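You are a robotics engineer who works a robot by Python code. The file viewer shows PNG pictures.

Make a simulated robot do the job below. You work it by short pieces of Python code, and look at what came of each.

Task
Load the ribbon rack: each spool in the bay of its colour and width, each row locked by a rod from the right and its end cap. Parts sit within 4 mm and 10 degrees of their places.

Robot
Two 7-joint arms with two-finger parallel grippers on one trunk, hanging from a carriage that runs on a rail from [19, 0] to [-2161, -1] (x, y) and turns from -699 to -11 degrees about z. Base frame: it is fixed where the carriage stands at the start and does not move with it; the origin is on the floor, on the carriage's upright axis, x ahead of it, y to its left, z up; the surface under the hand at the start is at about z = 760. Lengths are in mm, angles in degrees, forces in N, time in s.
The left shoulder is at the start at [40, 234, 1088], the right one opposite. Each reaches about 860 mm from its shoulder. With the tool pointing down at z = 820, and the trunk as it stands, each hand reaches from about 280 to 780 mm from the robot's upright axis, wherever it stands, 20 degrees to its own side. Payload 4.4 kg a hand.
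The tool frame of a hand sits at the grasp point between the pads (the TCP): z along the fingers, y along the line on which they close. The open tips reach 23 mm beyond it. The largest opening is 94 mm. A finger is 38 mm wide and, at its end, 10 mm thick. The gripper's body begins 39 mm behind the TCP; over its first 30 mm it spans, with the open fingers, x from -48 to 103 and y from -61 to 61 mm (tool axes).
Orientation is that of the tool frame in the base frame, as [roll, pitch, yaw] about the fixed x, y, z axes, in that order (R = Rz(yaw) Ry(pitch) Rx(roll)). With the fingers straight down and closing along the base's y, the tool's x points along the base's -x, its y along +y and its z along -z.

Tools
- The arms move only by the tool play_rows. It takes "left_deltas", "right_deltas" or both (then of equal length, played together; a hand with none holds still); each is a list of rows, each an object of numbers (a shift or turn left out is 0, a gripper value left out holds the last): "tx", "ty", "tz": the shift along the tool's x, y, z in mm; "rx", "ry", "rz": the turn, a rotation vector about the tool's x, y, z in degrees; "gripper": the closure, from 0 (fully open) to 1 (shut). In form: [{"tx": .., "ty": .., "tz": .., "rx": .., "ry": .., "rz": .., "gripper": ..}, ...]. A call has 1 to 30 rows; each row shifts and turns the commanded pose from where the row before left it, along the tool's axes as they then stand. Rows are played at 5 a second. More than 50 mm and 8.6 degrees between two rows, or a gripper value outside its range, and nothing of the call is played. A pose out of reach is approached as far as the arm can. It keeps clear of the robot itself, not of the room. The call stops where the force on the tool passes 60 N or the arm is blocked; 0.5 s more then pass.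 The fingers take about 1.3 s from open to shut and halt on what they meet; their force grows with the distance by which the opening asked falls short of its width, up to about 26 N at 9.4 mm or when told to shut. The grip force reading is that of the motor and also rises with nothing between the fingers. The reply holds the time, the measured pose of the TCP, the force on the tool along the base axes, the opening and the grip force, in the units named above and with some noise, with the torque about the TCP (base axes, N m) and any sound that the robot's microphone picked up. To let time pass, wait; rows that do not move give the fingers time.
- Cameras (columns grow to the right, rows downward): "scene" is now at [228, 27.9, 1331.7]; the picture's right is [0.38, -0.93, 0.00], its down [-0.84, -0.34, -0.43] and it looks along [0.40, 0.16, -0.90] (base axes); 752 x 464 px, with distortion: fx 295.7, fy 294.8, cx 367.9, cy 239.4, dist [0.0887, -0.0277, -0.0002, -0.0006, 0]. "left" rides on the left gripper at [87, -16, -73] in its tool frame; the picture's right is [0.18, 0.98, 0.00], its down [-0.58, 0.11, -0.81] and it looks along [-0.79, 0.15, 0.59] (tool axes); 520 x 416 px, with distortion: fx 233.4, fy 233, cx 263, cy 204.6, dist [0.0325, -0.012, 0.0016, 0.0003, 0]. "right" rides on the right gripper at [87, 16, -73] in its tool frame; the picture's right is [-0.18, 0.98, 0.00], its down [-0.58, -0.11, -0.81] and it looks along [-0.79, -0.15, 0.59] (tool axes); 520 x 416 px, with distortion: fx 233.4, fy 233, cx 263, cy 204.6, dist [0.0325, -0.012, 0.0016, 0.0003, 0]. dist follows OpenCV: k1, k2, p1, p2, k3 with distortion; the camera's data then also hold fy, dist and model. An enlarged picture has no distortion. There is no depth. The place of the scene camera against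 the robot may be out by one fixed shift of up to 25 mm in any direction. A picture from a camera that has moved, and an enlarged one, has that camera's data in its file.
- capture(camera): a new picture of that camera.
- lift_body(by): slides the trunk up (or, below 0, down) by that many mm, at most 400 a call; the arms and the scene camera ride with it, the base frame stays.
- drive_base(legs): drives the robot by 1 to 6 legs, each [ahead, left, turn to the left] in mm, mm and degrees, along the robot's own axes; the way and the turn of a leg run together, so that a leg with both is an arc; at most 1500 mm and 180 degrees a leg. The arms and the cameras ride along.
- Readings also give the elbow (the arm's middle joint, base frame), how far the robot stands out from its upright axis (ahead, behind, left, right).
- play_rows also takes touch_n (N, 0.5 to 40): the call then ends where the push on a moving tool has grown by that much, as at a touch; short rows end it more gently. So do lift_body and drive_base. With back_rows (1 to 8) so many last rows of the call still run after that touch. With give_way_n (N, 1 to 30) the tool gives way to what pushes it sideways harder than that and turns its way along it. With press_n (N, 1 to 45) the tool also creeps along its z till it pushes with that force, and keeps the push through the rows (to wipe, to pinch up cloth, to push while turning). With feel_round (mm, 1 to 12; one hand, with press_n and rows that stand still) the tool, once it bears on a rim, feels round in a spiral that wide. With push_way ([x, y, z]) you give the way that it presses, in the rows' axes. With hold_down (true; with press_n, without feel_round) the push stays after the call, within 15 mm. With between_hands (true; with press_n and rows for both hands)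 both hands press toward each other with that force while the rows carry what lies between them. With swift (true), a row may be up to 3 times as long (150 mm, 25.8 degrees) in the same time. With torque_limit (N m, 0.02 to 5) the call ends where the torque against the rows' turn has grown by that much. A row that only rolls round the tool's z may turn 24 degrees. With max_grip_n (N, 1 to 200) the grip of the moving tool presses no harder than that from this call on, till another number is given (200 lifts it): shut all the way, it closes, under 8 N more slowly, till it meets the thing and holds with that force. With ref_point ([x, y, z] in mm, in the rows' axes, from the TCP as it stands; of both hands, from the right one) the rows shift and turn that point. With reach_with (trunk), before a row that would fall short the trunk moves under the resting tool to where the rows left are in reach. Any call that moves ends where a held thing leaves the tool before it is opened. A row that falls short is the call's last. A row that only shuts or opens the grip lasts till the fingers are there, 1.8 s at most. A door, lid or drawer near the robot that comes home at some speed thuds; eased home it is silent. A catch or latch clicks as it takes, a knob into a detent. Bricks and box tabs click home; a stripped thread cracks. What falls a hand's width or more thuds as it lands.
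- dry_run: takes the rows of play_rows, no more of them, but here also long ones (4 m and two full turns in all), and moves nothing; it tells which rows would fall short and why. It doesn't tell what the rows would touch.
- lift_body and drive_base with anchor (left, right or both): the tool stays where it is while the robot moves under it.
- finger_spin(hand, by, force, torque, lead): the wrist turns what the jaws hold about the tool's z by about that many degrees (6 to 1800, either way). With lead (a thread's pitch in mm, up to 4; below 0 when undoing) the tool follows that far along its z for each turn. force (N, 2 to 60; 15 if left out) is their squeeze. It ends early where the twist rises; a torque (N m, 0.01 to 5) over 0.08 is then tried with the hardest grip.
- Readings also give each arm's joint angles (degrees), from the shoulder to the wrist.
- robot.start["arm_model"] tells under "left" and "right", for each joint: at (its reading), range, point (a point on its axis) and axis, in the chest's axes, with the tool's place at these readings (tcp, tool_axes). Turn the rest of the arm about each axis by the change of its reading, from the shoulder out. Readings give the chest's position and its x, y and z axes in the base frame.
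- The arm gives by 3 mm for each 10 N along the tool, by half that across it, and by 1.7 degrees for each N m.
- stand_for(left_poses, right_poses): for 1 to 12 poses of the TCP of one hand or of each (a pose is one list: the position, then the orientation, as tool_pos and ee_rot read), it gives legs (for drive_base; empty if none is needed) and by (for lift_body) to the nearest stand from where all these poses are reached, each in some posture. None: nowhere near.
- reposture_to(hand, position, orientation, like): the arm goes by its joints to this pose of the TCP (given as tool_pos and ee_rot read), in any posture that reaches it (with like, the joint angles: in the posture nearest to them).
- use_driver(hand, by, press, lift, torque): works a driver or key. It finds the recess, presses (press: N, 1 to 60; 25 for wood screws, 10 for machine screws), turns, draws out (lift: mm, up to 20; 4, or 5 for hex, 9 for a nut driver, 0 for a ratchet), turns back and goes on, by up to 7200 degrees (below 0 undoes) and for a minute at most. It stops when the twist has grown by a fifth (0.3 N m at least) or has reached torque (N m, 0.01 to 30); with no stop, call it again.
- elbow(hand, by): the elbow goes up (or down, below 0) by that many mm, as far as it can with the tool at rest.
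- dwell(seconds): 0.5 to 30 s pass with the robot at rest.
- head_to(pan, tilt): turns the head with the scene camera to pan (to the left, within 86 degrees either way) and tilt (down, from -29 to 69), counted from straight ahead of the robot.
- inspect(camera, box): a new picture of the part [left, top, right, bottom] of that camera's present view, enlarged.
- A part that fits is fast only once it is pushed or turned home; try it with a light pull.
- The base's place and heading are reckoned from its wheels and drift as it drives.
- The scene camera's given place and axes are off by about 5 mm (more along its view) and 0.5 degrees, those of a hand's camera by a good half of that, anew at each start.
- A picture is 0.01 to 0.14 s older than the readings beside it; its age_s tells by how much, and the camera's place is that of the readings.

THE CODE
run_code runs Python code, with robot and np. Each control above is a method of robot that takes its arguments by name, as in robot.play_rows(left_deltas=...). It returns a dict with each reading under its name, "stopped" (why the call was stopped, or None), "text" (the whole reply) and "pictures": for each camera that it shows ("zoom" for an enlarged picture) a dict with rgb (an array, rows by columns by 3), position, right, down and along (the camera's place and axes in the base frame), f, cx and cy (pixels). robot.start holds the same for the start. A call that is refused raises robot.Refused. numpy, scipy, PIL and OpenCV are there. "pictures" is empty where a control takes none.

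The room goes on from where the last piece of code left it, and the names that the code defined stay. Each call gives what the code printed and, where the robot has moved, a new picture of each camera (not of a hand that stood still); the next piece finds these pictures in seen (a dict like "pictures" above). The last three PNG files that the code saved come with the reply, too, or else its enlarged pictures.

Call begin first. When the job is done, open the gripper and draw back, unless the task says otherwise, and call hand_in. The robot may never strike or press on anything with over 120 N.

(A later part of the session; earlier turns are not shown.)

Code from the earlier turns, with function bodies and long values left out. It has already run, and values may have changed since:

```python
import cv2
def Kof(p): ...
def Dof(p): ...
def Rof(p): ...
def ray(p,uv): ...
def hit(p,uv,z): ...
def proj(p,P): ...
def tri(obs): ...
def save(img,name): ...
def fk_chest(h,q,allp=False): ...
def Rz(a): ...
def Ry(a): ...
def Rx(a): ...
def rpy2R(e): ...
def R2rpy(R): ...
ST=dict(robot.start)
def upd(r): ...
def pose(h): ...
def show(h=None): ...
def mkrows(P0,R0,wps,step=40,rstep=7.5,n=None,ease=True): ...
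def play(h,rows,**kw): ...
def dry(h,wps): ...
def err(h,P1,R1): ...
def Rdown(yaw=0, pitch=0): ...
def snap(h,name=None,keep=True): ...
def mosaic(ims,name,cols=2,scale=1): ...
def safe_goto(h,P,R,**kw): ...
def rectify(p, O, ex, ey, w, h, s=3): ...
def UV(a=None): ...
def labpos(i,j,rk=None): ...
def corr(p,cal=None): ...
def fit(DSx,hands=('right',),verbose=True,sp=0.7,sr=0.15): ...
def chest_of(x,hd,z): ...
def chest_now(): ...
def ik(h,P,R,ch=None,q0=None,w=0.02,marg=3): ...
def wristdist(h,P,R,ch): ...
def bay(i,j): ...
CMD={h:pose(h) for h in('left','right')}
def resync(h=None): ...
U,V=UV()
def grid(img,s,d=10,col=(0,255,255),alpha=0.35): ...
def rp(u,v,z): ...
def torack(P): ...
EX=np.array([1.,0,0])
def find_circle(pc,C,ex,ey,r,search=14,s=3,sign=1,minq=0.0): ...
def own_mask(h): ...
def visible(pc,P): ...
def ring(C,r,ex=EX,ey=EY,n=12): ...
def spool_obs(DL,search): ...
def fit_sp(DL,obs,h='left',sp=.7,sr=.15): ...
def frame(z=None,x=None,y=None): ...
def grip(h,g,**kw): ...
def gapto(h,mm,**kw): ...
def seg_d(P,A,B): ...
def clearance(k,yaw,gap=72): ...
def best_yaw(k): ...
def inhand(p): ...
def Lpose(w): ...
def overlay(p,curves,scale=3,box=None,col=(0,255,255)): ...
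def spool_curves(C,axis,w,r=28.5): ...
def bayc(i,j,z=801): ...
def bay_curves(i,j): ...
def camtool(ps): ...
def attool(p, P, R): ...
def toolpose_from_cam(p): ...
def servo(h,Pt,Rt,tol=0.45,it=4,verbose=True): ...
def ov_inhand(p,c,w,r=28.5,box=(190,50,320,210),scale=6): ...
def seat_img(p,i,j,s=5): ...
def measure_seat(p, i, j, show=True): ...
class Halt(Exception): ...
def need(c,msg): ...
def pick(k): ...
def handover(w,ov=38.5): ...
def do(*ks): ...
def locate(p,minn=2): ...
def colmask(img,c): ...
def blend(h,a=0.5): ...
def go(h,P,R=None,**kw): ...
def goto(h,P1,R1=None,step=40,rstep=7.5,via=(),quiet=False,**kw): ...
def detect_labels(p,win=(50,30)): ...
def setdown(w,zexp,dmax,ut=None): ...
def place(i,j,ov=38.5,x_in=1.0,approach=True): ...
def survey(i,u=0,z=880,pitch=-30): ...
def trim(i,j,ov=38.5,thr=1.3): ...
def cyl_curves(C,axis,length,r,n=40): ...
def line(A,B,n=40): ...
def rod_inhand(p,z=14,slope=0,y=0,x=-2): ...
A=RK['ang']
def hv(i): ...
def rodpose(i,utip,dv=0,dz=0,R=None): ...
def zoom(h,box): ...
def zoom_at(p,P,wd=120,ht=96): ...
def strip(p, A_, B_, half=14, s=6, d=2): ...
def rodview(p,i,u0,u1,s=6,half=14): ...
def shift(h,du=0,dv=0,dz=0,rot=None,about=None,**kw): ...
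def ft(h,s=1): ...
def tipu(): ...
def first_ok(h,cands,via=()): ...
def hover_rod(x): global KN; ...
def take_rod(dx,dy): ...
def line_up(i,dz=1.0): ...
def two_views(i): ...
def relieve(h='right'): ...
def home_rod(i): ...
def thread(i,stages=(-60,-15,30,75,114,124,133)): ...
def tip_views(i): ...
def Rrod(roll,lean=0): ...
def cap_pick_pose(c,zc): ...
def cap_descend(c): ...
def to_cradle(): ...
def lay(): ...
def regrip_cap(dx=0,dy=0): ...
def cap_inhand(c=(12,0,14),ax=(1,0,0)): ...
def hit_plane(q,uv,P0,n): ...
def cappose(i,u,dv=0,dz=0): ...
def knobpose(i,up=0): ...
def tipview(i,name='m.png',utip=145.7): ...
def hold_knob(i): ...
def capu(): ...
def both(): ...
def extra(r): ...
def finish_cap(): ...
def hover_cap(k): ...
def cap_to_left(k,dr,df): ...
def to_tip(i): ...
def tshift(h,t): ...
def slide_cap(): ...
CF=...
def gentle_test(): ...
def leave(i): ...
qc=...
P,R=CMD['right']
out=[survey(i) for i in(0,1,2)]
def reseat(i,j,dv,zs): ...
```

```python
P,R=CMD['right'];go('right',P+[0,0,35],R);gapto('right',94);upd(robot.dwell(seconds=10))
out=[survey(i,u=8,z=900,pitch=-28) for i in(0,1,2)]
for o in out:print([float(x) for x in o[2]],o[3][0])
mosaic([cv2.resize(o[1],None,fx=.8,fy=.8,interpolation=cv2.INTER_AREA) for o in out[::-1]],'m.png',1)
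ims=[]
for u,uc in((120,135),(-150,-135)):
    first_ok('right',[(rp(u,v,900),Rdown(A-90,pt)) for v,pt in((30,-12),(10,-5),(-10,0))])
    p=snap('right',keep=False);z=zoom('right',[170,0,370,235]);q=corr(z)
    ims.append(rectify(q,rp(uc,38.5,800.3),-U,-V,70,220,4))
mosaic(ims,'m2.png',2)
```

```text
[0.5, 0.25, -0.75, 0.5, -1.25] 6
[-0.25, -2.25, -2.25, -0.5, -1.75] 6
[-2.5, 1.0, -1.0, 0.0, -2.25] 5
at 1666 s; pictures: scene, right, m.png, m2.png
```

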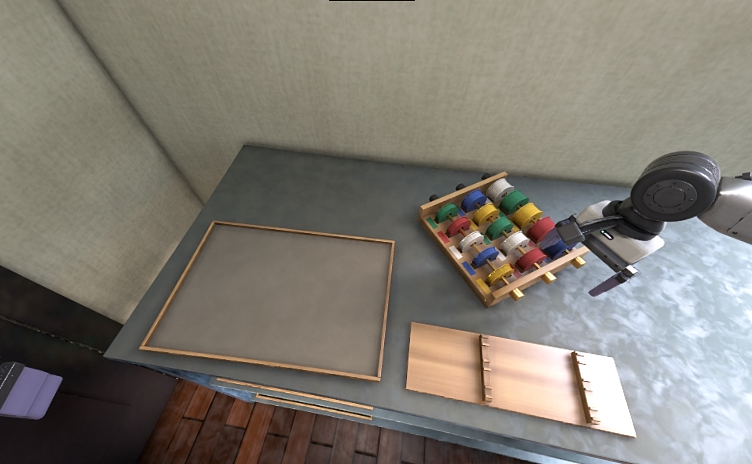

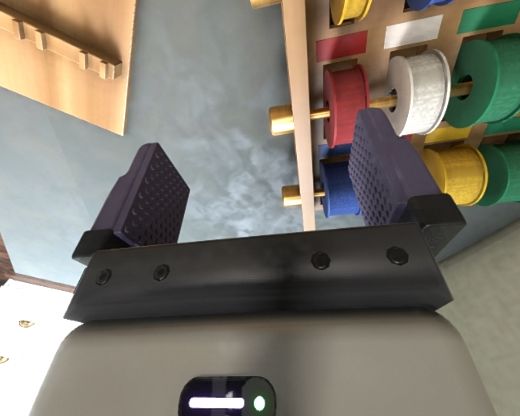

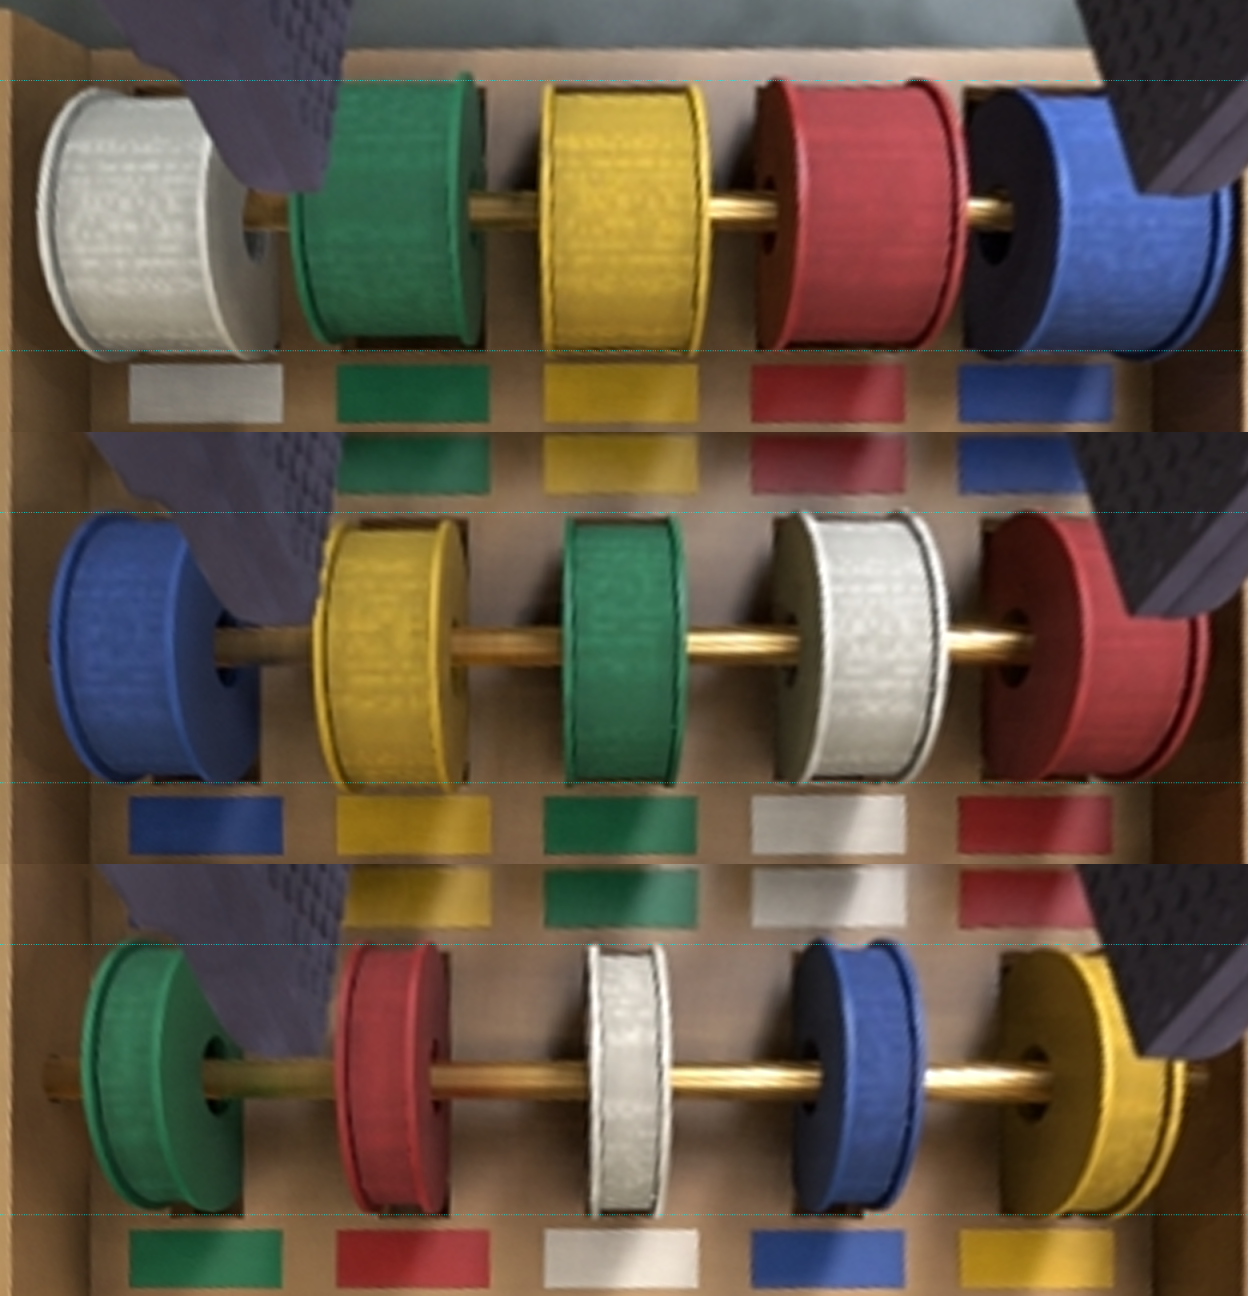

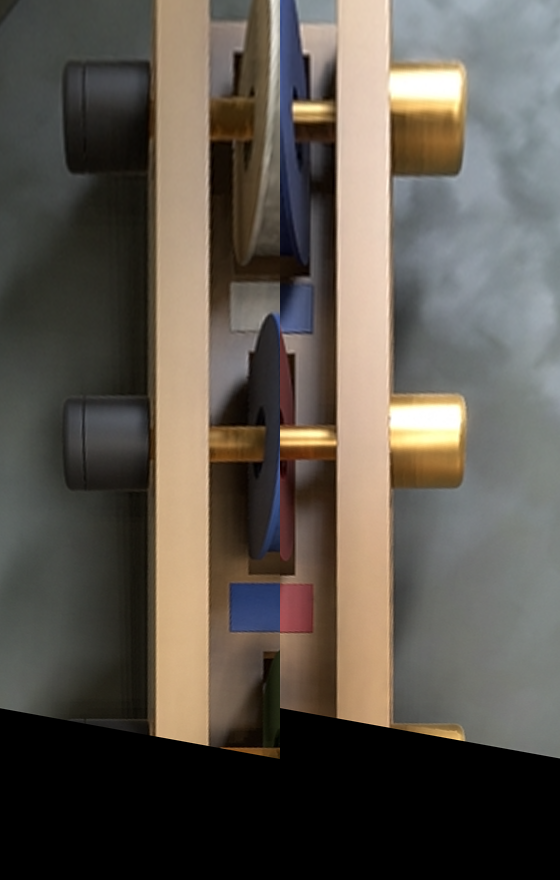

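```python
P,R=CMD['right'];go('right',[470,-330,1000],Rdown(-10,0),via=[(P+[0,0,70],R)])
upd(robot.dwell(seconds=3));show()
ps=snap('scene',keep=False);z=zoom('scene',[400,160,610,315]);save(z['rgb'],'z.png')
```

```text
left [ 226.3  481.  1008.9] [ 180.    -0.1 -167.6] F [-0.1  0.1 -0.2] gap 93.9 gf 0.1 q [  78.   71.  -59.  125.   98. -109.   41.]
right [ 472.6 -331.9  999.7] [-180.    -0.1  170.1] F [-0.6 -0.6 -0.9] gap 93.7 gf 0.0 q [ 101.  104.  -83.  129.   99. -105.   62.]
base [13.1, 4.3, 24.8] chest [16.6, 0.4, 1079.4] t 1670.8 stopped None
at 1671 s; pictures: scene, right, z.png
```

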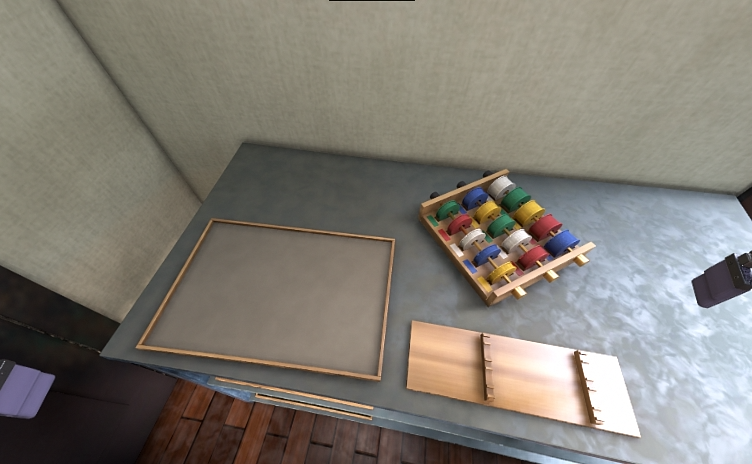

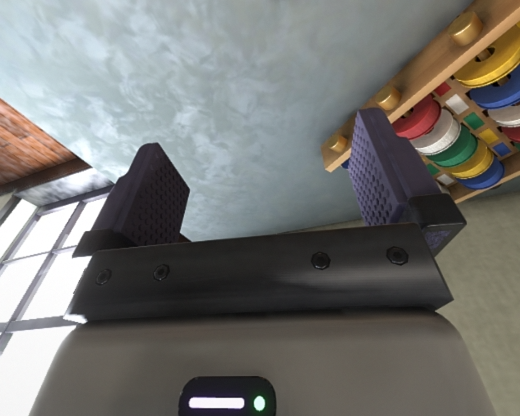

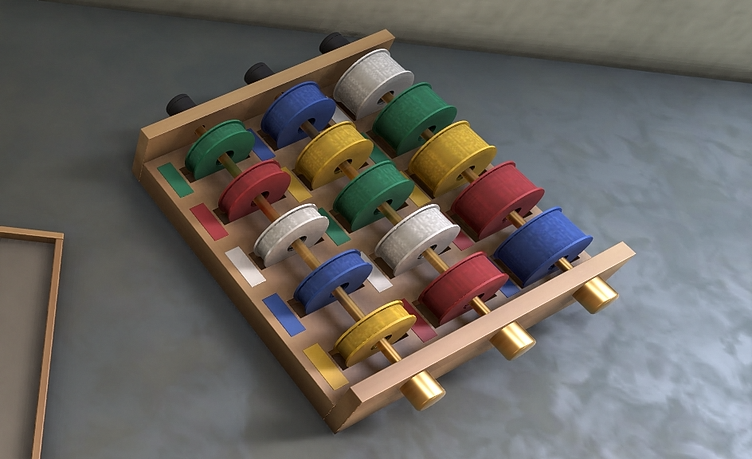

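Request:
hand_in()

```text
Handed in.
```

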